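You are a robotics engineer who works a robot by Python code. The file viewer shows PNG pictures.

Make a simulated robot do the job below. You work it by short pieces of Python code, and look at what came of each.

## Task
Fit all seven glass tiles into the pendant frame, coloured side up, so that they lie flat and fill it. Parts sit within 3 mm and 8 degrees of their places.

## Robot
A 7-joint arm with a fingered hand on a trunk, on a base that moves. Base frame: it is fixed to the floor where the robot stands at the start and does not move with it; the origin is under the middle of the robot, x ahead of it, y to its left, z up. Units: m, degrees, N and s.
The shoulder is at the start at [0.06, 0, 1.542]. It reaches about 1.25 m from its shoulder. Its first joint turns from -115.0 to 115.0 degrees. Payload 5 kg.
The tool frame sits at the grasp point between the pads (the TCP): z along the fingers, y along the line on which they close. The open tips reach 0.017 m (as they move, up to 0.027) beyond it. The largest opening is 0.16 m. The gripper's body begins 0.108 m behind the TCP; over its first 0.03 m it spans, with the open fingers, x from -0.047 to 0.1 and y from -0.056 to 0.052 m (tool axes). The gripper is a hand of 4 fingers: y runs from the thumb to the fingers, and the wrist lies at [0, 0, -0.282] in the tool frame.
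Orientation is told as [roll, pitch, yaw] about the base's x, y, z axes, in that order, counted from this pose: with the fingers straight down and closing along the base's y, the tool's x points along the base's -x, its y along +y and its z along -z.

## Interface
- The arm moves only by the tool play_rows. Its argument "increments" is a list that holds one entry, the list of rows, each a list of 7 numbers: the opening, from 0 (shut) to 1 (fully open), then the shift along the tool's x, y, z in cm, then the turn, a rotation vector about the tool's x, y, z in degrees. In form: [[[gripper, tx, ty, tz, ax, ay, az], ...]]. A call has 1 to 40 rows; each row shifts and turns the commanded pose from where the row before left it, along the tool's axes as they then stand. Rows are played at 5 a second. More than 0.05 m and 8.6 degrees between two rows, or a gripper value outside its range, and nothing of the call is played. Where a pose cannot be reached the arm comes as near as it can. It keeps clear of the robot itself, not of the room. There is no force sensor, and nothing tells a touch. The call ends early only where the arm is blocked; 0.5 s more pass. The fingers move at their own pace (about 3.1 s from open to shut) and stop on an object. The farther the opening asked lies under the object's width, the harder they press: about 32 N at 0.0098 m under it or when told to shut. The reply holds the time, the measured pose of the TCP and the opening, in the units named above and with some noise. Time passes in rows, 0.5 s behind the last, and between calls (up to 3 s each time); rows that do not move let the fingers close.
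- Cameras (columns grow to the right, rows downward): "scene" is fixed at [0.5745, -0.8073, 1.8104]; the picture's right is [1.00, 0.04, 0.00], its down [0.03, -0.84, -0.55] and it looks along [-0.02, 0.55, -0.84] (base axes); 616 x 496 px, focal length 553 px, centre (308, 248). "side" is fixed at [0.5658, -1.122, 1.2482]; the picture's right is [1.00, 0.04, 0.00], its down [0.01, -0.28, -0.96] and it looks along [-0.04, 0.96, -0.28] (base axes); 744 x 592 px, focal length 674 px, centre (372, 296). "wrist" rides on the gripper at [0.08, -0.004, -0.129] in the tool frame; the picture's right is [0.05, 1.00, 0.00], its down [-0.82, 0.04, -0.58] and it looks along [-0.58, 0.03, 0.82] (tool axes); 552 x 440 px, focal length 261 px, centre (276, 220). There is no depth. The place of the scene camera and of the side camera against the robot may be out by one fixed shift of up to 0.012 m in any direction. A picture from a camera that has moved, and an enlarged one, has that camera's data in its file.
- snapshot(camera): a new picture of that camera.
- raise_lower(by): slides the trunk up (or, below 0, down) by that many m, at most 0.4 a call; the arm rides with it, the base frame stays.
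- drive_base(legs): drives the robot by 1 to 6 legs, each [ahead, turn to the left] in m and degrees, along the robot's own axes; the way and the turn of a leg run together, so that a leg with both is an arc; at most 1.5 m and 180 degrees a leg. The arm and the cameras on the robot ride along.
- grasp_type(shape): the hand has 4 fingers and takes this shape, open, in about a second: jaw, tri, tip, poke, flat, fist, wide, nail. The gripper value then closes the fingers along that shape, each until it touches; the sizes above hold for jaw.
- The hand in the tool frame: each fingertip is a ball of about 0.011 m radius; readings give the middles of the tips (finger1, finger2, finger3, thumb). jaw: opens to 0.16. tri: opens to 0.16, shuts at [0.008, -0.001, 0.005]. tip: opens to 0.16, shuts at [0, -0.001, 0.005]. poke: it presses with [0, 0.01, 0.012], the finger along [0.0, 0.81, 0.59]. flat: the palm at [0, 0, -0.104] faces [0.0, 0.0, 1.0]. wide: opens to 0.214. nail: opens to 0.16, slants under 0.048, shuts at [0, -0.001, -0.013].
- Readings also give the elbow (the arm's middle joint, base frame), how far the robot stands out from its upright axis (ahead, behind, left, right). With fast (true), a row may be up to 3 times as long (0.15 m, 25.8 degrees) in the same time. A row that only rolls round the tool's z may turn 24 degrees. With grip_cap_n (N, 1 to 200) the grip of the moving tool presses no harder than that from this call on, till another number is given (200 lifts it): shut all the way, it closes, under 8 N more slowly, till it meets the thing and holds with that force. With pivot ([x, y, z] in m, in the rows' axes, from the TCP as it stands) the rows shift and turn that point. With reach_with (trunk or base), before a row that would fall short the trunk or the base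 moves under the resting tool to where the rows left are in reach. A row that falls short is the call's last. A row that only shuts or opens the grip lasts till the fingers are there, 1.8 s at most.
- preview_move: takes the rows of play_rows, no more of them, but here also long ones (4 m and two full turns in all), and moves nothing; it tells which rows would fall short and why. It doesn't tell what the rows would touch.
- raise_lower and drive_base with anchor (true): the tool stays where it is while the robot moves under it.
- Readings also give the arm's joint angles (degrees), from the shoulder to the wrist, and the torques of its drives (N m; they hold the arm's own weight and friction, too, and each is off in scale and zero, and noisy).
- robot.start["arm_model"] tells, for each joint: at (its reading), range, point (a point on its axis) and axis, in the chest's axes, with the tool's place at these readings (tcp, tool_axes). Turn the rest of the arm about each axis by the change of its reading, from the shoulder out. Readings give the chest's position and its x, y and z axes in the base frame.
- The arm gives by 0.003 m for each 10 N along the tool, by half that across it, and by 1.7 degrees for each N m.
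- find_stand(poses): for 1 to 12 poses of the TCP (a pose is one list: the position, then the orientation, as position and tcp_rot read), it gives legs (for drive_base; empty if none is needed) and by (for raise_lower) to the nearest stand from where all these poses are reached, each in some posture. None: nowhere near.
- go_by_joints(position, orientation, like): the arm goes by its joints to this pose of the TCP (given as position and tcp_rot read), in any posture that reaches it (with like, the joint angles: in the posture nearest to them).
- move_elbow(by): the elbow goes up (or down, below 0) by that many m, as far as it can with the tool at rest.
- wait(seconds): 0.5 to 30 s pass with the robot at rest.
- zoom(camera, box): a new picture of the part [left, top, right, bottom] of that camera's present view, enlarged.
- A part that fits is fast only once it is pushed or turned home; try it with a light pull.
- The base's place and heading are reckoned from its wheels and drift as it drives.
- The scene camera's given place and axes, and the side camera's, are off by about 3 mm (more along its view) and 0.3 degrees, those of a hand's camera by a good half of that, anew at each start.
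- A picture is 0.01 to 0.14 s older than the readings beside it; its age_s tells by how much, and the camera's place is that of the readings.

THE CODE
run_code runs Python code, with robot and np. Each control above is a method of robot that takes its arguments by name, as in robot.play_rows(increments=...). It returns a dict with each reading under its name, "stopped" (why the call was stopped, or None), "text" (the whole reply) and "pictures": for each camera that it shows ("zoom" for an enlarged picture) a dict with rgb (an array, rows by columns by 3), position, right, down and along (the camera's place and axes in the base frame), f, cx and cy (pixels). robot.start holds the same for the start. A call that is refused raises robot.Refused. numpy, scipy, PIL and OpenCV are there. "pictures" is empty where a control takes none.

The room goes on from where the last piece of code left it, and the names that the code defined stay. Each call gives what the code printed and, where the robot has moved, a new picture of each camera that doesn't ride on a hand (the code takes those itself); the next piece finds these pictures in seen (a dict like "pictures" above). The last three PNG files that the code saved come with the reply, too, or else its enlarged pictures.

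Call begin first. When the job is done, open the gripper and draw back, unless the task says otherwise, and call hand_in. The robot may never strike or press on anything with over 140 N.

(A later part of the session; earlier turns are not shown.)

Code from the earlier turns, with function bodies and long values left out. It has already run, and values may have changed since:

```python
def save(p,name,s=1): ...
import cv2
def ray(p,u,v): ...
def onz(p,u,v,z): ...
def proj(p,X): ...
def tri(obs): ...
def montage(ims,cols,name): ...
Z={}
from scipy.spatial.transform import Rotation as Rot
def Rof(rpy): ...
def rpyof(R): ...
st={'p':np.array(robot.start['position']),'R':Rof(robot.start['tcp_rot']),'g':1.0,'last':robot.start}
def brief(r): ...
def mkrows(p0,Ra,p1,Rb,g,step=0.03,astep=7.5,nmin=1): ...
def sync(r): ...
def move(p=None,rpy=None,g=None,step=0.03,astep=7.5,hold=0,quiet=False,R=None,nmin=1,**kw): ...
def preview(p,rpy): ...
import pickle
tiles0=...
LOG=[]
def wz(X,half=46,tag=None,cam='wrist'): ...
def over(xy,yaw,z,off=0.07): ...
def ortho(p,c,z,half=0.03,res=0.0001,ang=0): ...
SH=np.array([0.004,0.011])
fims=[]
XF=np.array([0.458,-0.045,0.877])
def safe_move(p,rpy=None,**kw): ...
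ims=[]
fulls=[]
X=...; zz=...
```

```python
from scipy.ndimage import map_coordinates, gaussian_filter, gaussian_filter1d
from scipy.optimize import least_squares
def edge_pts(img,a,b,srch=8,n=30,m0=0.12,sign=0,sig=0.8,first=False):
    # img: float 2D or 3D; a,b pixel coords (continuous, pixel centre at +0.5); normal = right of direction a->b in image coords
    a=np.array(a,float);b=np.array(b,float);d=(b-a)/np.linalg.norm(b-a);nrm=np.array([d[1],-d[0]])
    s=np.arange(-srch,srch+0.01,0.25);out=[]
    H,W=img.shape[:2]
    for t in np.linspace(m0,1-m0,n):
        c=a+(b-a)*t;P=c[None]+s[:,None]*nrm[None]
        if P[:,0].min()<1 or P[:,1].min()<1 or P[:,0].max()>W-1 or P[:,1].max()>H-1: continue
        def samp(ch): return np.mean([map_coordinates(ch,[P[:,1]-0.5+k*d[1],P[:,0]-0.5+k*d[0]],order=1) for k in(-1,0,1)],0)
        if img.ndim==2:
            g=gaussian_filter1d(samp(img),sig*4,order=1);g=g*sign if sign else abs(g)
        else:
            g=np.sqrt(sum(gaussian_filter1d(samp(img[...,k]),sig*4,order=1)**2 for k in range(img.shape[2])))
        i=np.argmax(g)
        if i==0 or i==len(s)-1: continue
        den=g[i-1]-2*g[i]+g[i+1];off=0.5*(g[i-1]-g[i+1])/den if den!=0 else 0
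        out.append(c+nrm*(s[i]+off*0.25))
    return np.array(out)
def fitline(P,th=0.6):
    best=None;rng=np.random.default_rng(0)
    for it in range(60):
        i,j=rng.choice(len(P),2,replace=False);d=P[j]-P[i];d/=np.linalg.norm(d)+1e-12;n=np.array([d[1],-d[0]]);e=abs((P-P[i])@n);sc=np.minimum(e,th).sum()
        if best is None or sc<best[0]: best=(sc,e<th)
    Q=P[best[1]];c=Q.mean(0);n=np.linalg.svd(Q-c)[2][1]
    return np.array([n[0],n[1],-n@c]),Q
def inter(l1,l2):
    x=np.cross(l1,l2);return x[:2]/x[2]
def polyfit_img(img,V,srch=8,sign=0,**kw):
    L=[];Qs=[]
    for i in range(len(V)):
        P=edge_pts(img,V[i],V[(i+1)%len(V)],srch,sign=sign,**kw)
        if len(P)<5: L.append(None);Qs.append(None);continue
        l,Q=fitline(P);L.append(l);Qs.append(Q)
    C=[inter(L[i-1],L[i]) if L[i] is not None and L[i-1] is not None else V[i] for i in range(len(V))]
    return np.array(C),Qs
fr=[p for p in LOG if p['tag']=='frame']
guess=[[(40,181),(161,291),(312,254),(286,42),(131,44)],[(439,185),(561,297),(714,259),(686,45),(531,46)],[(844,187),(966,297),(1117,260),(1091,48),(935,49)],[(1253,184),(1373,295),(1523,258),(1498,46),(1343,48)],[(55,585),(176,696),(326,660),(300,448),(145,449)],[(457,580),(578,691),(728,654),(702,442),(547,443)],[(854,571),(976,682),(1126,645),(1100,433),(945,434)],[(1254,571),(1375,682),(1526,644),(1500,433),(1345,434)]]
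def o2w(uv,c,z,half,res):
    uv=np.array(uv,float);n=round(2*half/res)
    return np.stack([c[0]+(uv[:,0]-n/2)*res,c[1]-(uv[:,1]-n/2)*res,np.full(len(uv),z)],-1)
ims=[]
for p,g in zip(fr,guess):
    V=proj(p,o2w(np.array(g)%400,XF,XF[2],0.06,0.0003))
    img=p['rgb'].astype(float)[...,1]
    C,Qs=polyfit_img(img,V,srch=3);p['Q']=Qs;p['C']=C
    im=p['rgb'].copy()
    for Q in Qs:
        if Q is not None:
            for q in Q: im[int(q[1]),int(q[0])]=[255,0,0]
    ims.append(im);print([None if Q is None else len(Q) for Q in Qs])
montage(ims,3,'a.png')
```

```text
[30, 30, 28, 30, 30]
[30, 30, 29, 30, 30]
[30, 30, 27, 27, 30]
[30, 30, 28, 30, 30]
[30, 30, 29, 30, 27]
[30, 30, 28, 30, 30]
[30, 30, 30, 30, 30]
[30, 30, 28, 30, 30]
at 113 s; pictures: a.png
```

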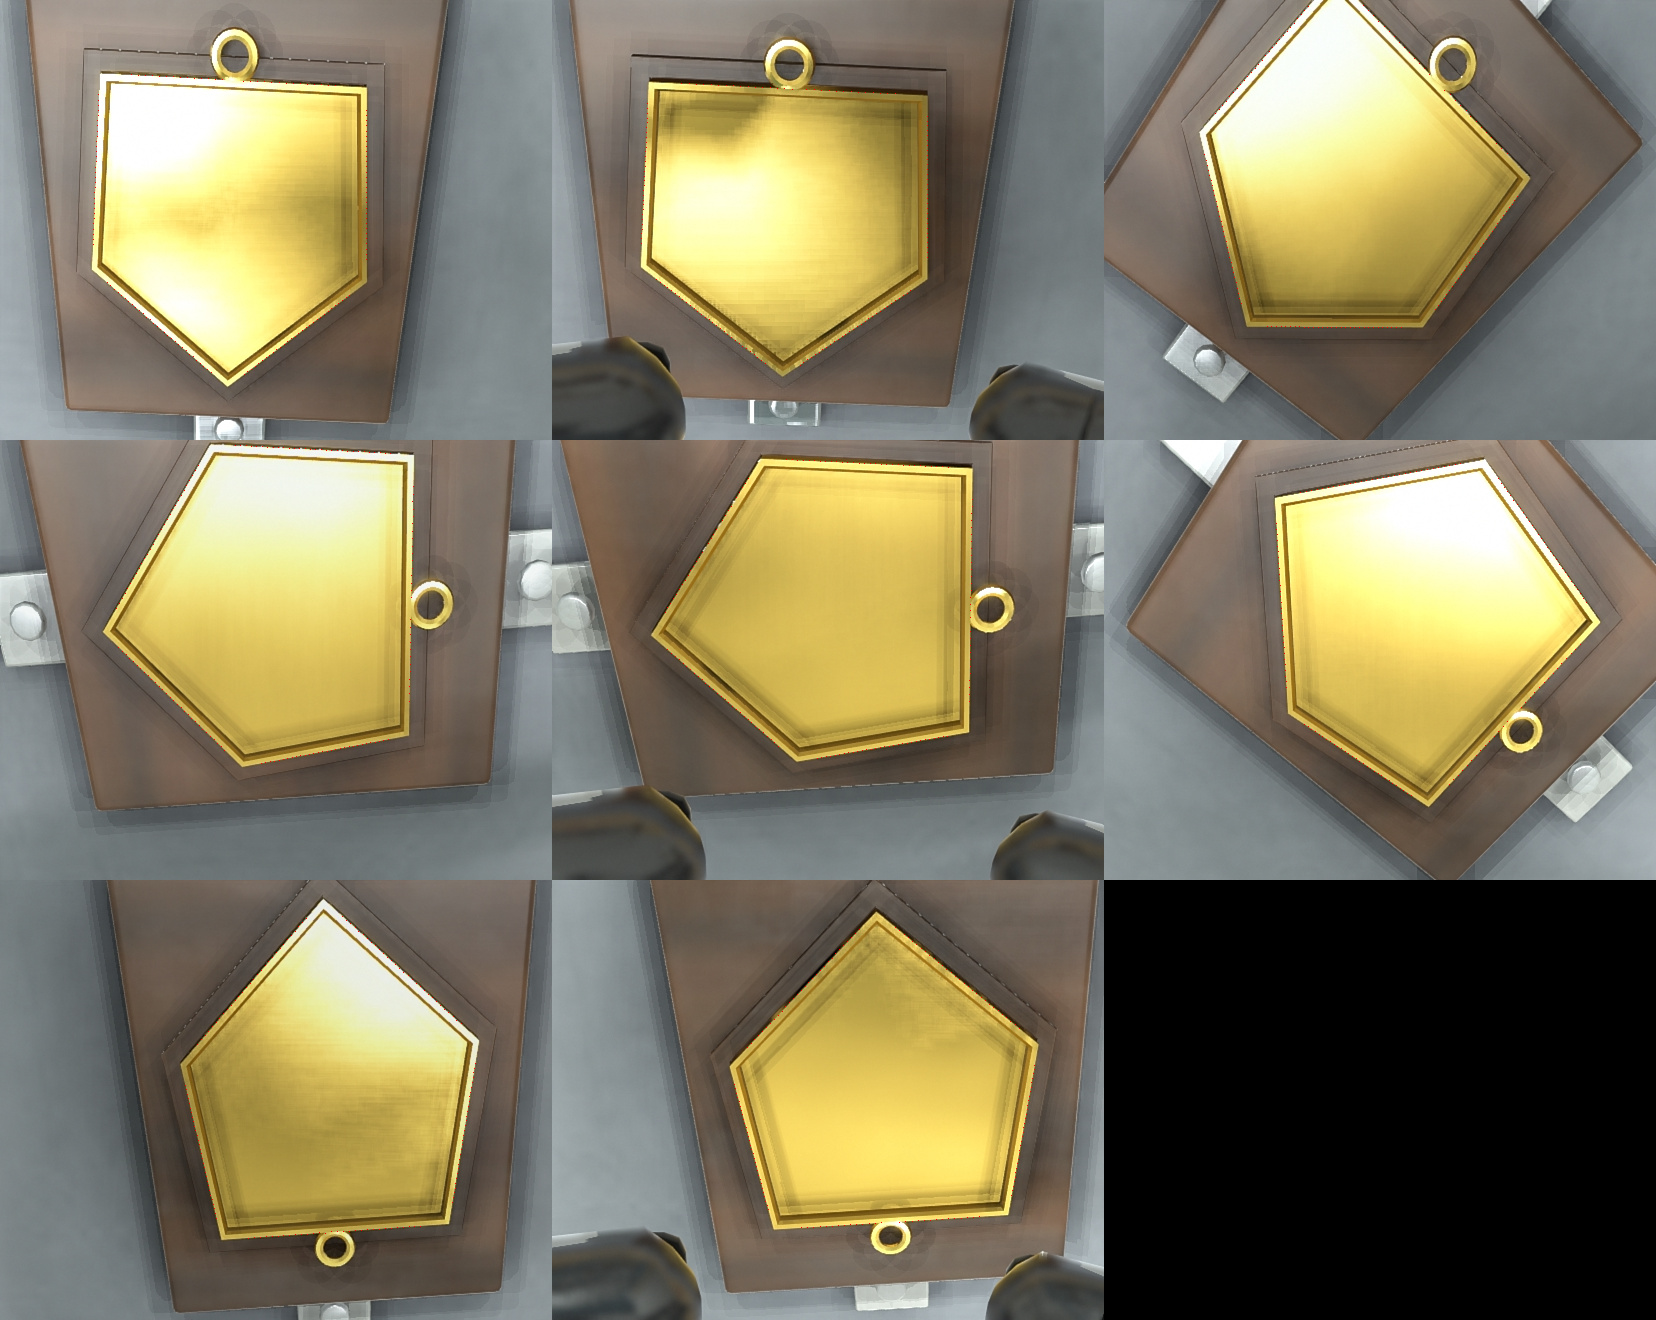

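```python
def camR(p): return np.stack([p['right'],p['down'],p['along']],1)
W0=robot.start['pictures']['wrist'];Rt=Rof(robot.start['tcp_rot'])
def orth(M):
    U,_,Vt=np.linalg.svd(M);return U@Vt
MR=orth(Rt.T@camR(W0));Mt=Rt.T@(W0['position']-np.array(robot.start['position']));print(MR,Mt)
def toolpose(p):
    R=orth(camR(p))@MR.T;return p['position']-R@Mt,R
def mkcam(p,tp,tR,m,dp=np.zeros(3),dr=np.zeros(3)):
    tR=Rot.from_rotvec(dr).as_matrix()@tR
    Rc=tR@Rot.from_rotvec(m[3:6]).as_matrix()@MR
    q=dict(p);q['position']=tp+dp+tR@(Mt+m[:3]);q['right'],q['down'],q['along']=Rc.T;return q
def BA(mode,sp=0.001,sr=0.002):
    V0=o2w(np.array(guess[4])%400,XF,XF[2],0.06,0.0003)
    n=len(fr)
    def un(x): return np.c_[x[:10].reshape(5,2),np.full(5,x[10])],x[11:17],x[17:].reshape(n,6)
    def res(x):
        V,m,d=un(x);o=[]
        for p,dd in zip(fr,d):
            tp,tR=toolpose(p)
            if mode=='cmd': tp=p['cmd_p']
            if mode=='cmdR': tp=p['cmd_p'];tR=p['cmd_R']
            o.append((proj(mkcam(p,tp,tR,m,dd[:3],dd[3:]),V)-p['C']).ravel()/0.3)
        return np.concatenate(o+[d[:,:3].ravel()/sp,d[:,3:].ravel()/sr,m[:3]/0.002,m[3:]/0.0035])
    s=least_squares(res,np.r_[V0[:,:2].ravel(),V0[0,2],np.zeros(6+6*n)],x_scale=0.001)
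    V,m,d=un(s.x);print(mode,'cost',s.cost,'pix',np.std(s.fun[:80])*0.3);print(np.round(V,4));print('mount',np.round(m[:3]*1000,2),np.round(np.degrees(m[3:]),2));print(np.round(np.c_[d[:,:3]*1000,np.degrees(d[:,3:])],2))
    return V,m,d
for mode in['read','cmd','cmdR']: BA(mode)
```

```text
[[ 5.22455429e-02 -8.15585882e-01 -5.76272568e-01]
 [ 9.98633871e-01  4.21540978e-02  3.08775443e-02]
 [-8.91038940e-04 -5.77098520e-01  8.16674050e-01]] [ 0.0791 -0.0044 -0.1298]
read cost 8.276905113175463 pix 0.09828354864847823
[[ 0.4127 -0.0383  0.8792]
 [ 0.4488 -0.071   0.8792]
 [ 0.4935 -0.06    0.8792]
 [ 0.4855  0.0029  0.8792]
 [ 0.4395  0.0024  0.8792]]
mount [ 1.44 -1.21  0.  ] [0.07 0.07 0.04]
[[ 0.35 -0.73  0.45 -0.01 -0.   -0.06]
 [-0.54  0.28 -0.92  0.02  0.01  0.03]
 [ 0.16  0.13 -0.56 -0.02 -0.01  0.03]
 [ 0.14  0.18  0.62  0.03 -0.    0.04]
 [-0.54  0.33  0.59  0.01  0.02 -0.04]
 [-0.04  0.44 -0.22  0.02  0.01  0.08]
 [ 0.23 -0.26 -0.58 -0.   -0.01 -0.08]
 [ 0.23 -0.38  0.62 -0.02 -0.03 -0.01]]
cmd cost 10.984923779094311 pix 0.09921022199189586
[[ 0.4108 -0.0398  0.8783]
 [ 0.4471 -0.0726  0.8783]
 [ 0.4919 -0.0615  0.8783]
 [ 0.4839  0.0017  0.8783]
 [ 0.4377  0.0012  0.8783]]
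mount [ 2.74 -0.72  0.01] [ 0.08  0.09 -0.01]
[[ 0.93 -0.16  1.04 -0.   -0.01 -0.06]
 [-0.54  1.03 -0.3   0.03  0.02  0.03]
 [ 0.08 -0.06  0.21 -0.02 -0.01  0.03]
 [-0.23  0.24 -0.58  0.02  0.    0.04]
 [ 1.09 -1.42  0.23 -0.01 -0.   -0.03]
 [-0.8   0.36 -0.44  0.02  0.02  0.08]
 [-0.19 -0.55 -0.24 -0.    0.   -0.08]
 [-0.33  0.55  0.08 -0.01 -0.02 -0.01]]
cmdR cost 12.403141451525821 pix 0.10220089294003303
[[ 0.4108 -0.0397  0.8785]
 [ 0.4471 -0.0725  0.8785]
 [ 0.4919 -0.0614  0.8785]
 [ 0.4839  0.0017  0.8785]
 [ 0.4377  0.0012  0.8785]]
mount [ 2.75 -0.54  0.  ] [ 0.18  0.08 -0.01]
[[ 0.94 -0.06  1.07 -0.   -0.01 -0.12]
 [-0.59  1.13 -0.27  0.01  0.02 -0.09]
 [ 0.1  -0.11  0.21 -0.02 -0.    0.06]
 [-0.13  0.16 -0.6   0.01  0.    0.07]
 [ 1.1  -1.45  0.28 -0.02  0.01  0.02]
 [-0.64  0.37 -0.46  0.02  0.   -0.02]
 [-0.39 -0.59 -0.24 -0.03  0.01  0.06]
 [-0.4   0.55  0.01 -0.04  0.    0.02]]
at 113 s; pictures: none, as the robot has not moved
```

```python
VF,MC,dF=BA('read')
def cc(p,d=np.zeros(6)):
    tp,tR=toolpose(p);return mkcam(p,tp,tR,MC,d[:3],d[3:])
# thickness from side zoom
p=Z['side','pink'];save(p,'a.png',1.5)
h,w=p['rgb'].shape[:2];ox,oy=w//2-190-380,h//2-170
def hgt(p,ub,ut,zb):
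    B=onz(p,*ub,zb);zs=np.linspace(0,0.02,401);uv=proj(p,B+zs[:,None]*np.array([0,0,1]));return zs[np.argmin(abs(uv[:,1]-ut[1]))]
print('wall',hgt(p,(506+ox,270+oy),(506+ox,212+oy),0.866),hgt(p,(652+ox,266+oy),(652+ox,208+oy),0.866))
p=robot.zoom(camera='side',box=[290,290,380,345])['pictures']['zoom'];save(p,'b.png',2);ZFs=p
p=robot.zoom(camera='scene',box=[214,150,314,230])['pictures']['zoom'];save(p,'c.png',2);ZFc=p
```

```text
read cost 8.276905113175463 pix 0.09828354864847823
[[ 0.4127 -0.0383  0.8792]
 [ 0.4488 -0.071   0.8792]
 [ 0.4935 -0.06    0.8792]
 [ 0.4855  0.0029  0.8792]
 [ 0.4395  0.0024  0.8792]]
mount [ 1.44 -1.21  0.  ] [0.07 0.07 0.04]
[[ 0.35 -0.73  0.45 -0.01 -0.   -0.06]
 [-0.54  0.28 -0.92  0.02  0.01  0.03]
 [ 0.16  0.13 -0.56 -0.02 -0.01  0.03]
 [ 0.14  0.18  0.62  0.03 -0.    0.04]
 [-0.54  0.33  0.59  0.01  0.02 -0.04]
 [-0.04  0.44 -0.22  0.02  0.01  0.08]
 [ 0.23 -0.26 -0.58 -0.   -0.01 -0.08]
 [ 0.23 -0.38  0.62 -0.02 -0.03 -0.01]]
wall 0.0074 0.0074
at 113 s; pictures: a.png, b.png, c.png
```

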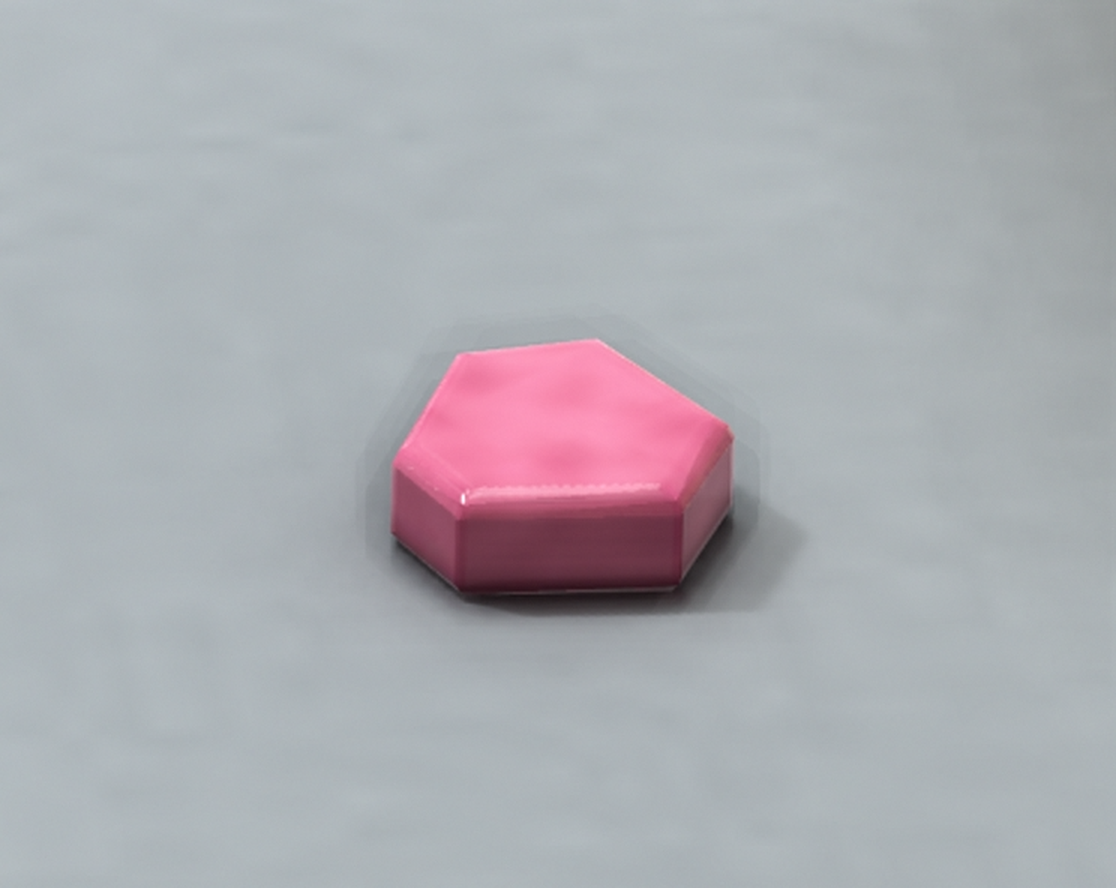

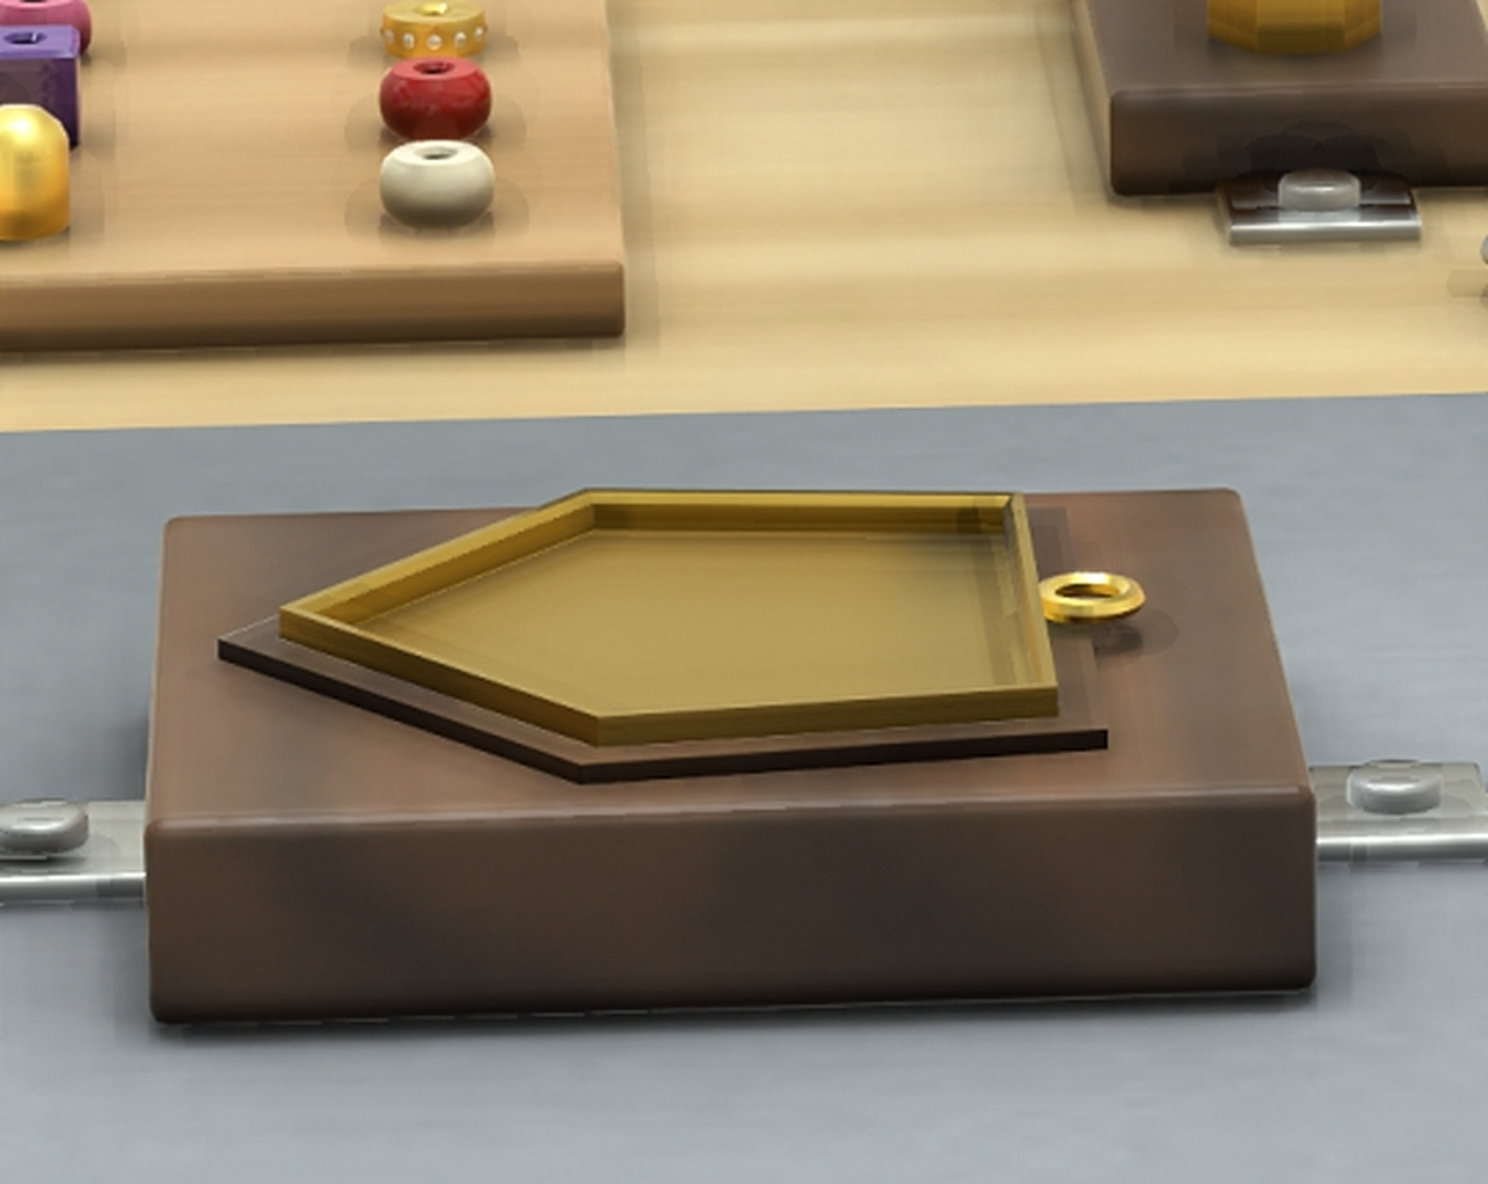

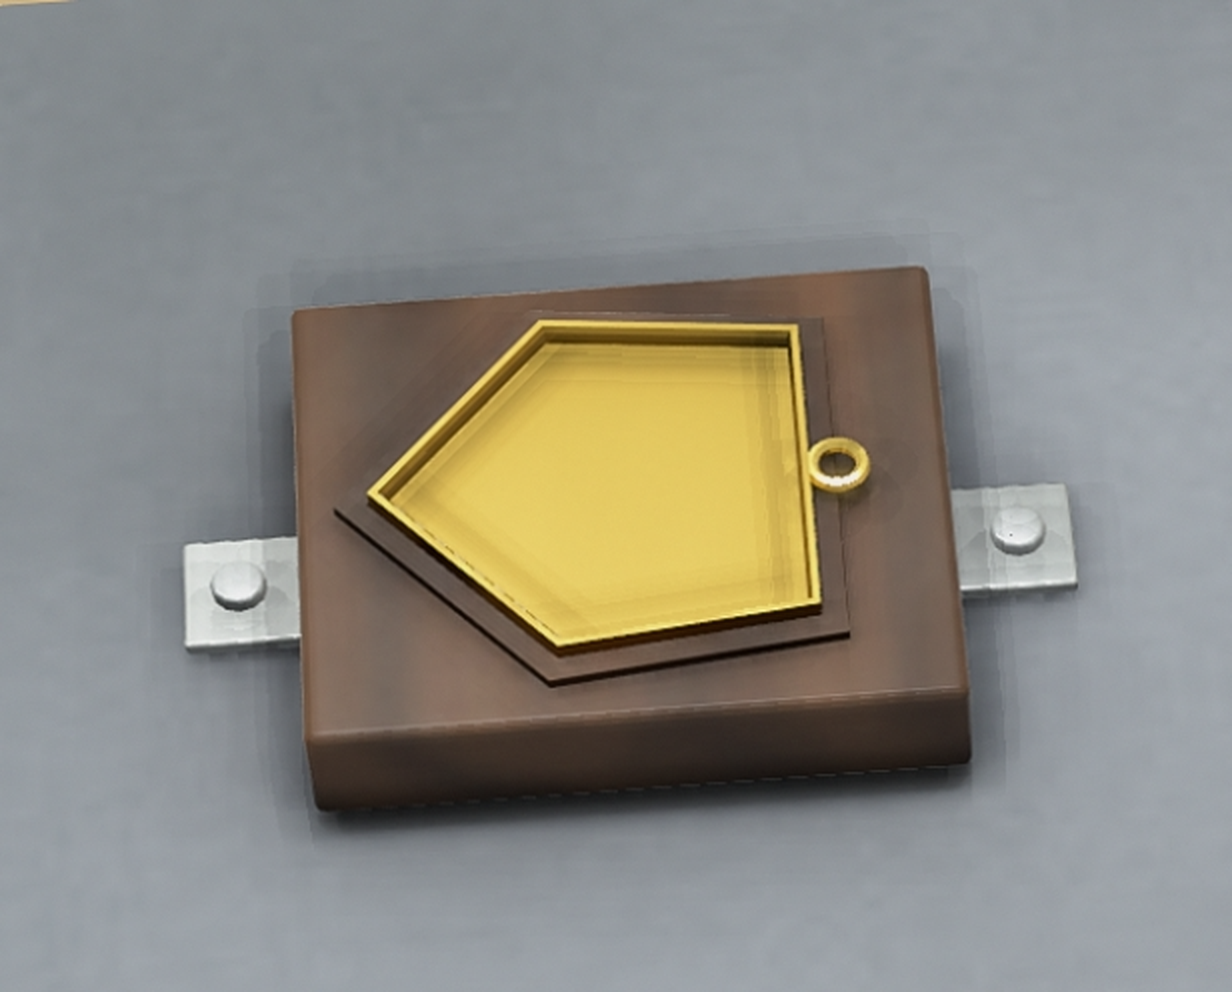

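```python
def area(V): return 0.5*np.sum(V[:,0]*np.roll(V[:,1],-1)-V[:,1]*np.roll(V[:,0],-1))
def cent(V):
    c=V[:,0]*np.roll(V[:,1],-1)-V[:,1]*np.roll(V[:,0],-1);return ((V+np.roll(V,-1,0))*c[:,None]).sum(0)/(3*c.sum())
def ccw(V): V=np.array(V)[:,:2];return V if area(V)>0 else V[::-1]
def outn(V):
    d=np.roll(V,-1,0)-V;d/=np.linalg.norm(d,axis=1)[:,None];return np.c_[d[:,1],-d[:,0]]
def sil_z(cam,V,zb,ze):
    n=outn(V);vis=((cam['position'][:2]-V)*n).sum(1)>0
    return np.where(vis,zb,ze)
def chroma(rgb):
    f=rgb.astype(float)+8;return 255*f/f.sum(2,keepdims=True)
def sil_edges(cam,V,zb,ze,srch,mode='rgb'):
    img=cam['rgb'].astype(float) if mode=='rgb' else chroma(cam['rgb'])
    zs=sil_z(cam,V,zb,ze);Qs=[]
    for i in range(len(V)):
        a=proj(cam,[*V[i],zs[i]]);b=proj(cam,[*V[(i+1)%len(V)],zs[i]])
        P=edge_pts(img,a,b,srch,n=24,m0=0.15)
        Qs.append(fitline(P,0.8)[1] if len(P)>5 else np.zeros((0,2)))
    return Qs
def sil_res(cam,V,zb,ze,Qs):
    zs=sil_z(cam,V,zb,ze);o=[]
    for i,Q in enumerate(Qs):
        a=proj(cam,[*V[i],zs[i]]);b=proj(cam,[*V[(i+1)%len(V)],zs[i]]);d=(b-a)/np.linalg.norm(b-a)
        o.append((Q-a)@np.array([d[1],-d[0]]))
    return np.concatenate(o)
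def draw(cam,V,zs,col=(255,0,0),im=None,Qs=None):
    im=cam['rgb'].copy() if im is None else im
    for z in np.atleast_1d(zs):
        uv=proj(cam,np.c_[V,np.full(len(V),z)])-0.5
        cv2.polylines(im,[np.round(uv*16).astype(np.int32)],True,col,1,cv2.LINE_AA,4)
    if Qs is not None:
        for Q in Qs:
            for q in Q: cv2.circle(im,(int(q[0]),int(q[1])),1,(0,0,0),-1)
    return im
pk=[p for p in LOG[2:10]]
Xp=np.array([0.5984212,-0.47176812,0.85382951])
gp=[[(233,94),(142,116),(100,242),(140,305),(277,295),(315,202)],[(636,99),(544,122),(503,258),(545,322),(681,311),(718,213)],[(1041,85),(948,107),(908,230),(949,294),(1086,284),(1123,190)],[(1440,63),(1347,86),(1306,210),(1347,272),(1484,262),(1521,168)],[(250,464),(143,490),(103,612),(152,676),(295,664),(332,570)],[(620,506),(525,530),(483,656),(524,719),(660,708),(700,611)],[(1002,492),(908,514),(867,638),(908,702),(1046,691),(1085,598)],[(1384,499),(1285,521),(1243,646),(1285,709),(1434,698),(1474,602)]]
for p,g in zip(pk,gp):
    uv=proj(p,o2w(np.array(g)%400,Xp,Xp[2],0.025,0.000125))
    C,Qs=polyfit_img(chroma(p['rgb']),uv,srch=7,m0=0.2);p['Q']=Qs
V0=o2w(np.array(gp[0])%400,Xp,Xp[2],0.025,0.000125)[:,:2]
def res(x):
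    V=x[:12].reshape(6,2);d=x[14:].reshape(8,6)
    return np.concatenate([sil_res(cc(p,dd),V,x[12],x[13],p['Q'])/2 for p,dd in zip(pk,d)]+[d[:,:3].ravel()/0.0007,d[:,3:].ravel()/0.001])
s=least_squares(res,np.r_[V0.ravel(),0.854,0.8605,np.zeros(48)],x_scale=0.001,loss='soft_l1')
print(s.cost,s.x[12:14],np.round(s.x[:12].reshape(6,2),4));d=s.x[14:].reshape(8,6);print(np.round(np.c_[d[:,:3]*1000,np.degrees(d[:,3:])],2))
Vp=s.x[:12].reshape(6,2)
montage([draw(cc(p,dd),Vp,s.x[12:14],(0,0,255),Qs=p['Q']) for p,dd in zip(pk,d)][:6],3,'a.png')
```

```text
158.46989614885047 [0.85552541 0.85958008] [[ 0.6008 -0.4572]
 [ 0.5895 -0.4599]
 [ 0.5845 -0.4752]
 [ 0.5896 -0.483 ]
 [ 0.6061 -0.4817]
 [ 0.6109 -0.4702]]
[[-0.08 -0.33 -0.47 -0.01 -0.    0.  ]
 [-0.28 -0.02 -0.05  0.    0.   -0.01]
 [-0.24  0.21  1.62  0.01  0.01  0.01]
 [-0.4  -0.67  0.2  -0.01  0.01 -0.  ]
 [ 1.78 -0.18 -4.62  0.    0.    0.01]
 [-0.12  0.79  0.42  0.01 -0.01 -0.  ]
 [ 0.32 -0.17  1.3  -0.01 -0.01 -0.  ]
 [ 0.09  0.53 -3.15  0.   -0.    0.  ]]
at 113 s; pictures: a.png
```

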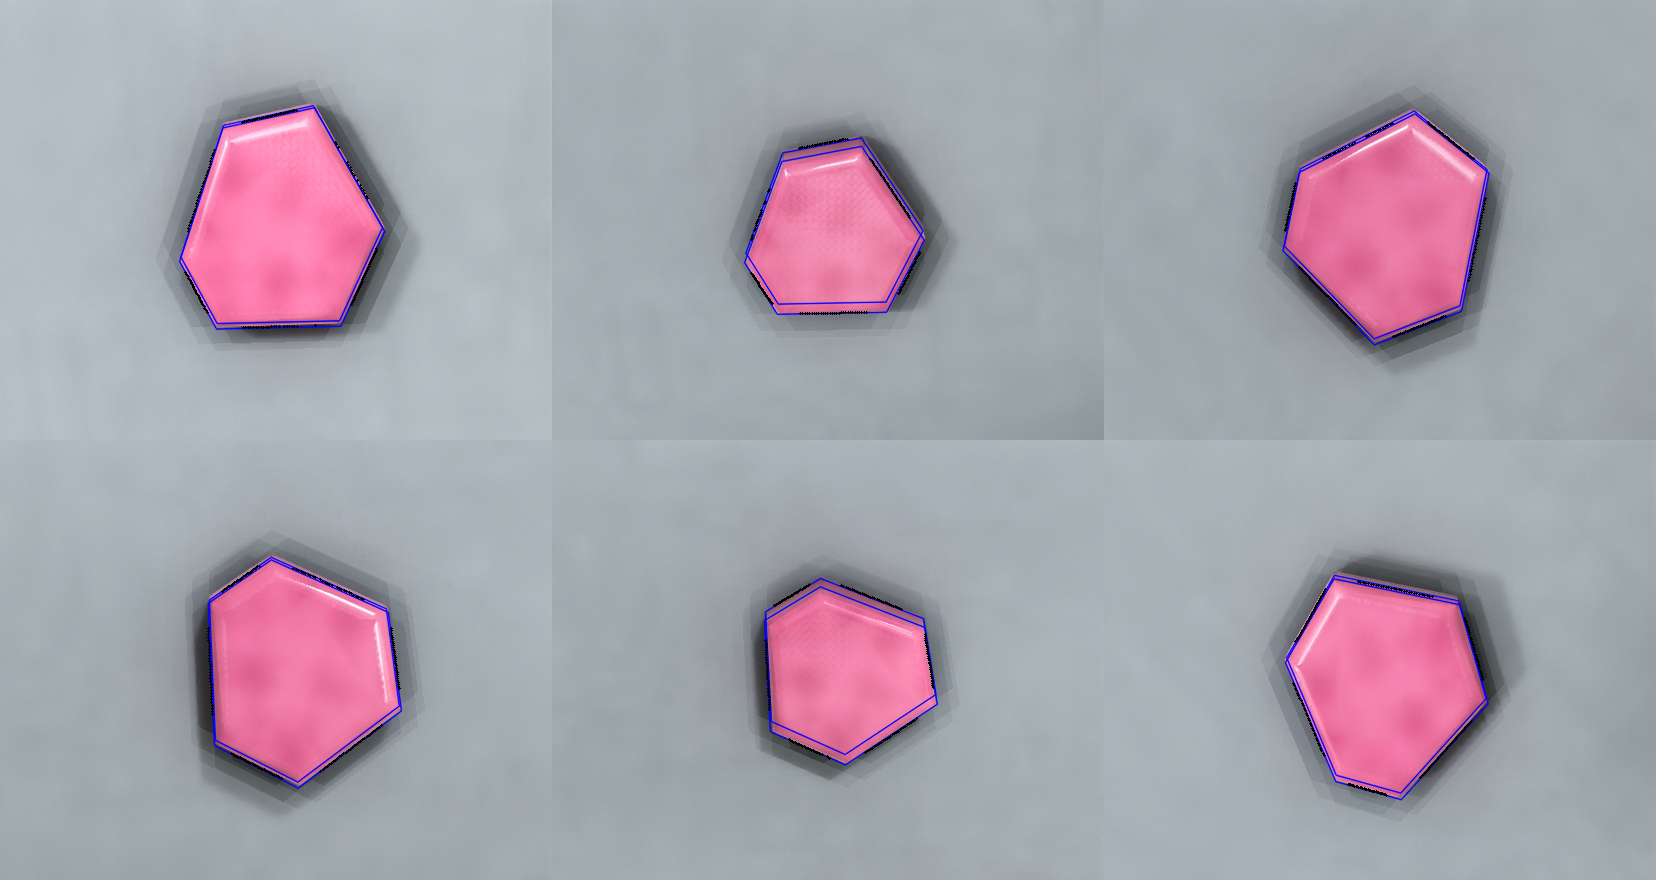

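```python
ZB,ZE=0.854,0.8605
def ini(p,g,X,half,res): return proj(p,o2w(np.array(g),X,X[2],half,res))
def Xk(k,e=0): return np.array([*(np.array(tiles0[k])+SH+[0,e]),0.858])
init={'cream':(LOG[11],ini(LOG[11],[(131,99),(88,234),(195,303),(337,199)],Xk('cream'),0.025,0.000125)),
'brown':(LOG[12],ini(LOG[12],[(130,66),(92,168),(224,275),(316,245),(361,112)],Xk('brown'),0.025,0.000125)),
'purple':(LOG[14],ini(LOG[14],[(144,-6),(89,149),(222,202),(286,163),(296,25)],Xk('purple'),0.025,0.000125)),
'green':(LOG[23],ini(LOG[23],[(222,5),(130,158),(147,193),(263,182),(298,96)],Xk('green',0.012),0.035,0.000175)),
'blue':(LOG[24],ini(LOG[24],[(181,38),(120,118),(162,204),(264,199),(256,80)],Xk('blue',0.012),0.035,0.000175))}
TV={'pink':Vp}
ims=[]
for k,(p,uv) in init.items():
    C,Qs=polyfit_img(p['rgb'].astype(float),uv,srch=4,m0=0.2)
    q=cc(p);V=np.array([onz(q,*c,ZE)[:2] for c in C]);TV[k]=V
    ims.append(draw(q,V,[ZE],(255,0,0)))
# teal from scene zoom (rough), scaled later
p=Z['scene','teal'];h,w=p['rgb'].shape[:2]
uv=np.array([(194,106),(136,177),(147,219),(225,240),(236,111)],float)+[w//2-190,h//2-170]
V=np.array([onz(p,*c,0.873)[:2] for c in uv])+SH;TV['teal']=V;ims.append(draw(p,V-SH,[0.873,0.8665])[:440,:552])
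montage(ims,3,'a.png')
def desc(V):
    d=np.roll(V,-1,0)-V;L=np.linalg.norm(d,axis=1);a=np.degrees(np.arctan2(d[:,1],d[:,0]));ia=180-((a-np.roll(a,1))%360)
    return ' '.join(f'<{x:.0f}> {l*1000:.1f}' for x,l in zip(ia,L))
for k,V in TV.items(): print(k,np.round(cent(V),4),round(area(V)*1e6),desc(V))
print('sum',sum(area(V) for V in TV.values())*1e6,'frame outer',area(VF[:,:2])*1e6,desc(VF[:,:2]))
```

```text
pink [ 0.5973 -0.4711] 484 <114> 11.6 <122> 16.0 <128> 9.3 <119> 16.6 <117> 12.4 <120> 16.5
cream [ 0.8662 -0.4396] 416 <82> 17.7 <106> 15.9 <110> 22.2 <62> 28.6
brown [ 0.8714 -0.2786] 555 <98> 13.4 <110> 20.6 <123> 12.5 <127> 17.2 <82> 29.5
purple [ 0.6054 -0.0475] 479 <97> 20.9 <92> 17.8 <128> 9.1 <125> 17.5 <98> 19.3
green [0.5933 0.3327] 563 <71> 31.3 <124> 7.1 <109> 19.9 <119> 16.8 <117> 20.7
blue [0.5006 0.436 ] 529 <98> 17.7 <117> 16.8 <114> 18.1 <88> 21.1 <124> 15.2
teal [ 0.472  -0.3787] 568 <118> 22.5 <128> 11.2 <123> 19.5 <76> 33.3 <95> 10.2
sum 3594.2767283595954 frame outer 4315.139924703304 <99> 48.7 <124> 46.0 <97> 63.4 <97> 46.1 <124> 48.7
at 113 s; pictures: a.png
```

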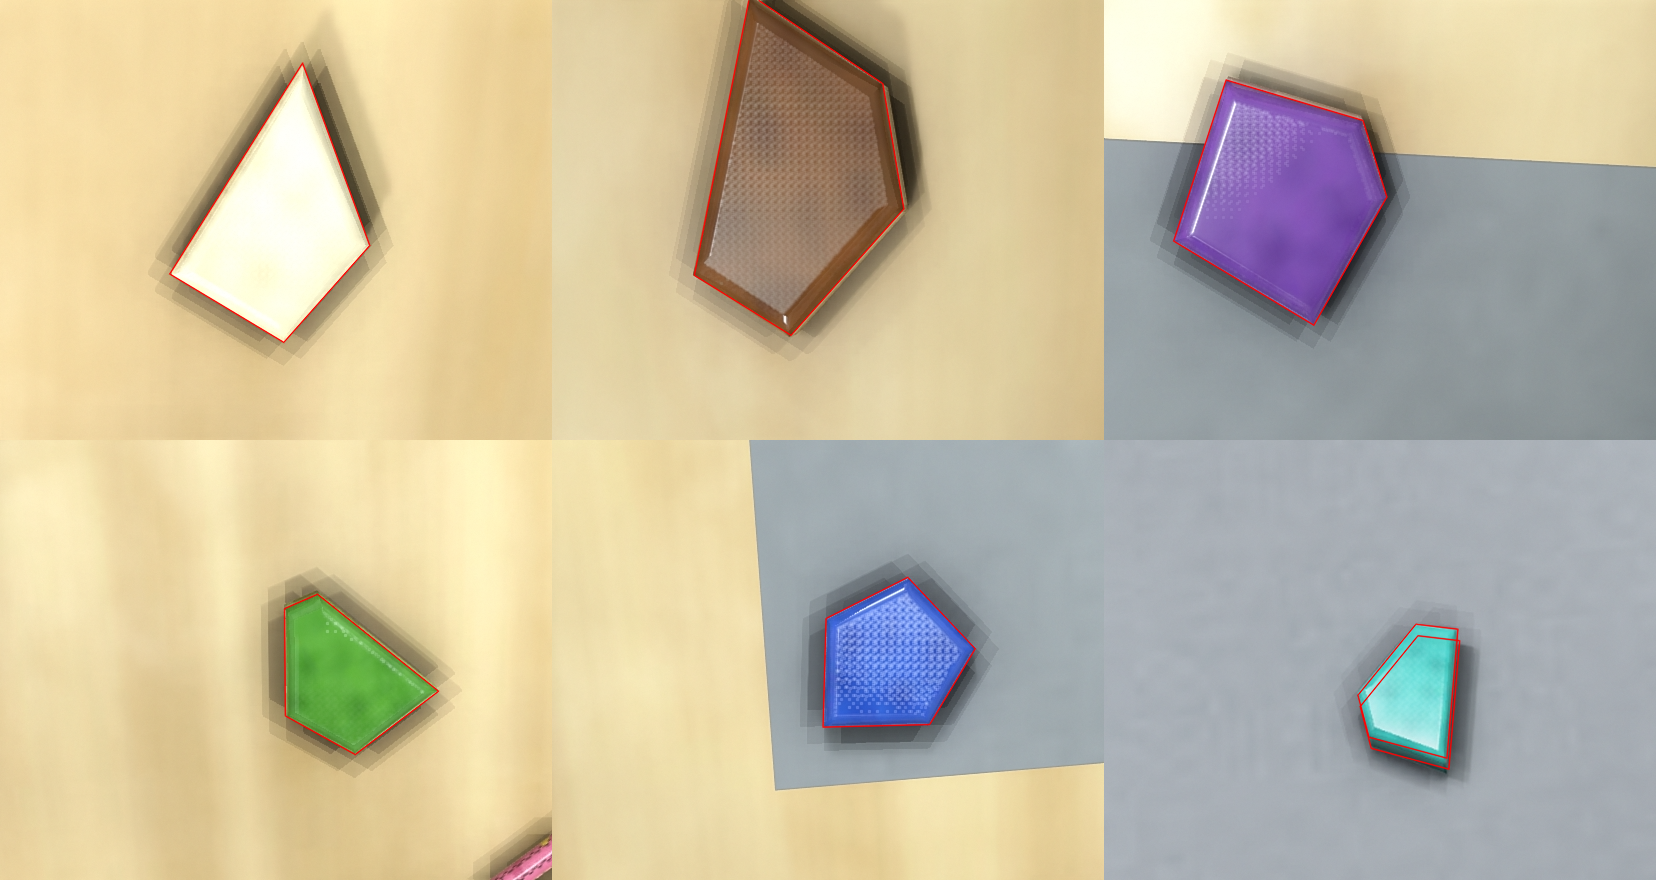

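```python
ZR=VF[0,2]
def offs(V,d):
    n=outn(V);c=(n*V).sum(1)+d
    return np.array([np.linalg.solve(np.array([n[i-1],n[i]]),[c[i-1],c[i]]) for i in range(len(V))])
FO=VF[:,:2].copy()
# profiles across the rim in rectified views
import matplotlib; matplotlib.use('Agg'); import matplotlib.pyplot as plt
fig,ax=plt.subplots(3,2,figsize=(14,10))
nF=outn(FO)
for e in range(5):
    a=ax.flat[e]
    for vi in (1,4,7):
        q=cc(fr[vi],dF[vi]);s=np.linspace(-1,7,161)/1000;prof=0
        for t in np.linspace(0.2,0.4,15):
            c=FO[e]+(FO[(e+1)%5]-FO[e])*t;P=c[None]-s[:,None]*nF[e];uv=proj(q,np.c_[P,np.full(len(P),ZR)])-0.5
            prof=prof+map_coordinates(q['rgb'][...,1].astype(float),[uv[:,1],uv[:,0]],order=1)/15
        c=FO[e]+(FO[(e+1)%5]-FO[e])*0.3
        tn=((c-q['position'][:2])@nF[e])/(q['position'][2]-ZR)
        a.plot(s*1000,prof,label=f'tan {tn:.2f}')
    a.legend();a.grid()
plt.savefig('a.png')
```

```text
Traceback (most recent call last):
  File "code18", line 7, in <module>
    import matplotlib; matplotlib.use('Agg'); import matplotlib.pyplot as plt
    ^^^^^^^^^^^^^^^^^
ModuleNotFoundError: No module named 'matplotlib'
at 113 s; pictures: none, as the robot has not moved
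```

```python
nF=outn(FO);rows=[]
for e in range(5):
    for vi in (1,4,7):
        q=cc(fr[vi],dF[vi]);s=np.linspace(-1,7,801)/1000;ts=np.linspace(0.2,0.4,40)
        P=(FO[e]+(FO[(e+1)%5]-FO[e])*ts[:,None])[:,None]-s[None,:,None]*nF[e]
        uv=(proj(q,np.concatenate([P,np.full(P.shape[:2]+(1,),ZR)],-1))-0.5).astype(np.float32)
        im=cv2.remap(q['rgb'],uv[...,0],uv[...,1],cv2.INTER_CUBIC)
        c=FO[e]+(FO[(e+1)%5]-FO[e])*0.3
        tn=((c-q['position'][:2])@nF[e])/(q['position'][2]-ZR)
        for k in range(9): cv2.line(im,(k*100,0),(k*100,8),(255,0,0) if k!=1 else (0,0,255),1)
        cv2.putText(im,f'e{e} tan {tn:.2f}',(620,30),0,0.6,(0,0,0),1)
        g=gaussian_filter1d(im[10:,:,1].astype(float).mean(0),6,order=1)[:600]
        from scipy.signal import find_peaks
        pkk=find_peaks(abs(g),height=0.25)[0];print(e,round(tn,2),[(round(s[i]*1000,2),round(g[i],1)) for i in pkk])
        rows.append(im)
save(np.vstack(rows),'a.png',1.5)
```

```text
0 0.46 [(np.float64(0.0), np.float64(2.8)), (np.float64(1.35), np.float64(-1.8)), (np.float64(2.55), np.float64(-1.4)), (np.float64(3.27), np.float64(-0.5)), (np.float64(3.78), np.float64(3.1)), (np.float64(4.25), np.float64(-0.3))]
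0 0.42 [(np.float64(-0.45), np.float64(-0.5)), (np.float64(0.0), np.float64(3.4)), (np.float64(0.46), np.float64(-0.3)), (np.float64(1.37), np.float64(-1.7)), (np.float64(2.53), np.float64(-1.6)), (np.float64(3.18), np.float64(-0.6)), (np.float64(3.64), np.float64(3.4)), (np.float64(4.09), np.float64(-0.6)), (np.float64(4.74), np.float64(-0.4))]
0 -0.15 [(np.float64(-0.64), np.float64(-1.8)), (np.float64(-0.01), np.float64(4.8)), (np.float64(0.39), np.float64(-0.6)), (np.float64(1.38), np.float64(-1.5)), (np.float64(1.95), np.float64(1.7)), (np.float64(3.52), np.float64(-0.4))]
1 0.1 [(np.float64(-0.42), np.float64(-0.3)), (np.float64(-0.01), np.float64(2.5)), (np.float64(0.45), np.float64(-0.4)), (np.float64(1.37), np.float64(-1.0)), (np.float64(2.09), np.float64(-0.8)), (np.float64(2.4), np.float64(1.8)), (np.float64(4.11), np.float64(-0.5))]
1 0.51 [(np.float64(0.01), np.float64(3.5)), (np.float64(0.48), np.float64(-0.4)), (np.float64(1.37), np.float64(-1.8)), (np.float64(2.61), np.float64(-1.5)), (np.float64(3.48), np.float64(-0.3)), (np.float64(4.01), np.float64(2.6))]
1 0.2 [(np.float64(0.01), np.float64(4.2)), (np.float64(0.43), np.float64(-0.5)), (np.float64(0.93), np.float64(0.3)), (np.float64(1.37), np.float64(-3.0)), (np.float64(1.85), np.float64(0.3)), (np.float64(2.3), np.float64(-1.1)), (np.float64(2.78), np.float64(3.0)), (np.float64(3.18), np.float64(-0.3)), (np.float64(4.06), np.float64(0.4))]
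2 -0.25 [(np.float64(0.02), np.float64(3.3)), (np.float64(0.37), np.float64(-0.5)), (np.float64(1.35), np.float64(-1.5)), (np.float64(1.82), np.float64(1.5))]
2 0.12 [(np.float64(-0.52), np.float64(-0.4)), (np.float64(-0.01), np.float64(4.2)), (np.float64(0.33), np.float64(-0.6)), (np.float64(0.93), np.float64(0.3)), (np.float64(1.3), np.float64(-2.0)), (np.float64(2.16), np.float64(-0.8)), (np.float64(2.48), np.float64(3.3)), (np.float64(2.78), np.float64(-0.3)), (np.float64(3.95), np.float64(-0.9))]
2 0.56 [(np.float64(-0.52), np.float64(-0.4)), (np.float64(0.02), np.float64(3.5)), (np.float64(0.5), np.float64(-0.3)), (np.float64(0.91), np.float64(0.3)), (np.float64(1.38), np.float64(-2.2)), (np.float64(2.66), np.float64(-1.3)), (np.float64(3.62), np.float64(-0.3)), (np.float64(4.21), np.float64(2.9)), (np.float64(4.75), np.float64(-0.5))]
3 0.16 [(np.float64(0.0), np.float64(3.1)), (np.float64(0.4), np.float64(-0.3)), (np.float64(0.96), np.float64(0.3)), (np.float64(1.33), np.float64(-3.1)), (np.float64(2.19), np.float64(-1.1)), (np.float64(2.6), np.float64(3.7))]
3 -0.17 [(np.float64(-0.91), np.float64(-1.2)), (np.float64(-0.41), np.float64(-0.3)), (np.float64(0.03), np.float64(6.5)), (np.float64(0.38), np.float64(-0.5)), (np.float64(1.04), np.float64(0.4)), (np.float64(1.41), np.float64(-5.0)), (np.float64(1.89), np.float64(4.8)), (np.float64(2.25), np.float64(-0.3))]
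3 0.25 [(np.float64(-0.5), np.float64(-0.3)), (np.float64(0.01), np.float64(4.4)), (np.float64(0.42), np.float64(-0.5)), (np.float64(0.95), np.float64(0.4)), (np.float64(1.37), np.float64(-3.4)), (np.float64(2.37), np.float64(-1.1)), (np.float64(2.95), np.float64(3.6)), (np.float64(3.35), np.float64(-0.4)), (np.float64(3.72), np.float64(0.3)), (np.float64(4.64), np.float64(-0.5))]
4 0.5 [(np.float64(-0.52), np.float64(-0.3)), (np.float64(-0.01), np.float64(3.5)), (np.float64(0.48), np.float64(-0.4)), (np.float64(1.39), np.float64(-2.7)), (np.float64(2.6), np.float64(-1.2)), (np.float64(3.43), np.float64(-0.5)), (np.float64(3.94), np.float64(3.4)), (np.float64(4.89), np.float64(0.3))]
4 -0.02 [(np.float64(-0.45), np.float64(-1.7)), (np.float64(-0.03), np.float64(4.9)), (np.float64(0.36), np.float64(-0.5)), (np.float64(1.38), np.float64(-2.8)), (np.float64(2.05), np.float64(1.8)), (np.float64(3.19), np.float64(0.4)), (np.float64(4.41), np.float64(-0.3)), (np.float64(4.78), np.float64(0.3))]
4 -0.12 [(np.float64(-0.81), np.float64(-0.9)), (np.float64(-0.39), np.float64(-0.3)), (np.float64(0.02), np.float64(4.7)), (np.float64(0.41), np.float64(-0.5)), (np.float64(1.4), np.float64(-2.5)), (np.float64(1.95), np.float64(2.3)), (np.float64(2.56), np.float64(0.3)), (np.float64(3.0), np.float64(-0.3)), (np.float64(3.71), np.float64(-0.3)), (np.float64(4.96), np.float64(-0.3))]
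at 113 s; pictures: a.png
```

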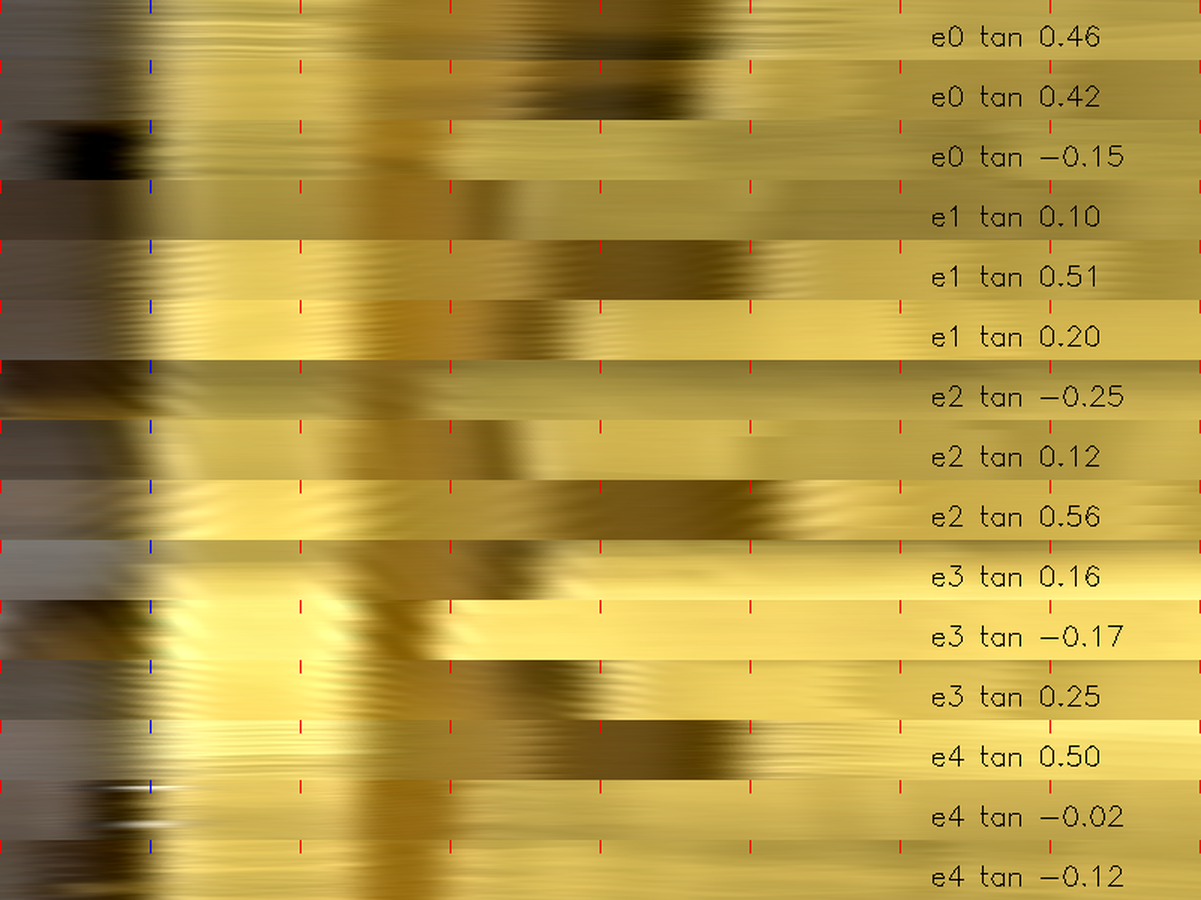

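```python
FI=offs(FO,-0.002);ZFL=ZR-0.004
names=['teal','cream','purple','blue','brown','green','pink']
SHP={k:TV[k]-cent(TV[k]) for k in names}   # body coordinates, angle 0 = as first seen
POSE={k:np.r_[cent(TV[k]),0.] for k in names}
def r2(a): a=np.radians(a);return np.array([[np.cos(a),-np.sin(a)],[np.sin(a),np.cos(a)]])
def placed(k,ps): return SHP[k]@r2(ps[2]).T+ps[:2]
pairs=[('pink',0,'teal',1),('pink',1,'cream',1),('pink',2,'purple',2),('pink',3,'blue',1),('pink',4,'brown',2),('pink',5,'green',3),
('teal',0,'cream',2),('cream',0,'purple',3),('purple',1,'blue',2),('blue',0,'brown',3),('brown',1,'green',4),('green',2,'teal',2)]
walls=[('teal',3,1),('teal',4,2),('cream',3,2),('purple',4,2),('purple',0,3),('blue',3,3),('blue',4,4),('brown',4,4),('brown',0,0),('green',0,0),('green',1,1)]
def gaps(P):
    V={k:placed(k,P[k]) for k in names};g=[];gw=[]
    for a,i,b,j in pairs:
        n=outn(V[a])[i];g.append([(V[b][j]-V[a][i])@n,(V[b][(j+1)%len(V[b])]-V[a][i])@n])
    for a,i,w in walls:
        n=outn(FI)[w];gw.append([(FI[w]-V[a][i])@n,(FI[w]-V[a][(i+1)%len(V[a])])@n])
    return np.array(g),np.array(gw)
def eang(V,i): d=V[(i+1)%len(V)]-V[i];return np.degrees(np.arctan2(d[1],d[0]))
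def layout():
    P0={}
    for a,i,w in walls: P0[a]=np.r_[cent(FI),eang(FI,w)-eang(SHP[a],i)]
    P0['pink']=np.r_[cent(FI),eang(SHP['teal'],1)+P0['teal'][2]+180-eang(SHP['pink'],0)]
    def un(x): return {k:x[3*i:3*i+3] for i,k in enumerate(names)}
    def res(x):
        g,gw=gaps(un(x));return np.r_[(g-x[21]).ravel(),(gw-x[22]).ravel(),0.05*(x[21]-x[22])]*1000
    s=least_squares(res,np.r_[np.concatenate([P0[k] for k in names]),0.0006,0.0006],x_scale=[0.001,0.001,1]*7+[0.001]*2)
    P=un(s.x)
    for k in P: P[k][2]=(P[k][2]+180)%360-180
    g,gw=gaps(P);print('gap',s.x[21:]*1000,'rms',np.std(s.fun));print(np.round(g*1000,2).tolist());print(np.round(gw*1000,2).tolist())
    return P
GOAL=layout()
for k in names: print(k,np.round(GOAL[k],4))
COL={'teal':(40,200,190),'cream':(240,235,200),'purple':(130,60,190),'blue':(50,90,220),'brown':(130,75,40),'green':(70,160,50),'pink':(245,110,160)}
def plan_img(P,extra=None):
    im=np.full((900,1000,3),255,np.uint8);c=cent(FI)
    f=lambda V:np.round(np.c_[500+(V[:,0]-c[0])*1e4,450-(V[:,1]-c[1])*1e4]).astype(np.int32)
    cv2.polylines(im,[f(FI),f(FO)],True,(150,120,0),1)
    for k in P:
        V=placed(k,P[k]);cv2.fillPoly(im,[f(V)],COL[k])
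        m=(V+np.roll(V,-1,0))/2-outn(V)*0.002
        for i,u in enumerate(f(m)): cv2.putText(im,str(i),(int(u[0])-6,int(u[1])+6),0,0.6,(0,0,0),2)
        cv2.circle(im,tuple(int(a) for a in f(P[k][None,:2])[0]),3,(0,0,0),-1)
    return im
save(plan_img(GOAL),'a.png')
```

```text
gap [0.00264383 0.95574504] rms 0.19854787904591314
[[-0.14, -0.25], [-0.02, -0.11], [0.17, 0.03], [-0.32, -0.27], [0.0, 0.03], [-0.16, 0.1], [0.14, 0.1], [0.13, 0.11], [-0.01, -0.0], [0.07, 0.05], [-0.11, 0.23], [-0.46, 0.76]]
[[1.25, 0.57], [0.96, 0.97], [0.94, 0.97], [0.96, 1.0], [1.13, 1.14], [0.82, 0.85], [0.75, 0.77], [0.95, 1.1], [0.9, 1.09], [0.85, 1.31], [0.83, 0.92]]
teal [ 4.72100e-01 -5.29000e-02 -7.74574e+01]
cream [ 4.786e-01 -3.330e-02 -5.678e+01]
purple [ 4.72900e-01 -1.13000e-02 -7.03205e+01]
blue [ 4.49000e-01 -1.11000e-02  8.64488e+01]
brown [ 4.32400e-01 -3.13000e-02  6.80264e+01]
green [ 4.45800e-01 -5.16000e-02  8.01929e+01]
pink [ 4.574000e-01 -3.190000e-02 -1.619649e+02]
at 113 s; pictures: a.png
```

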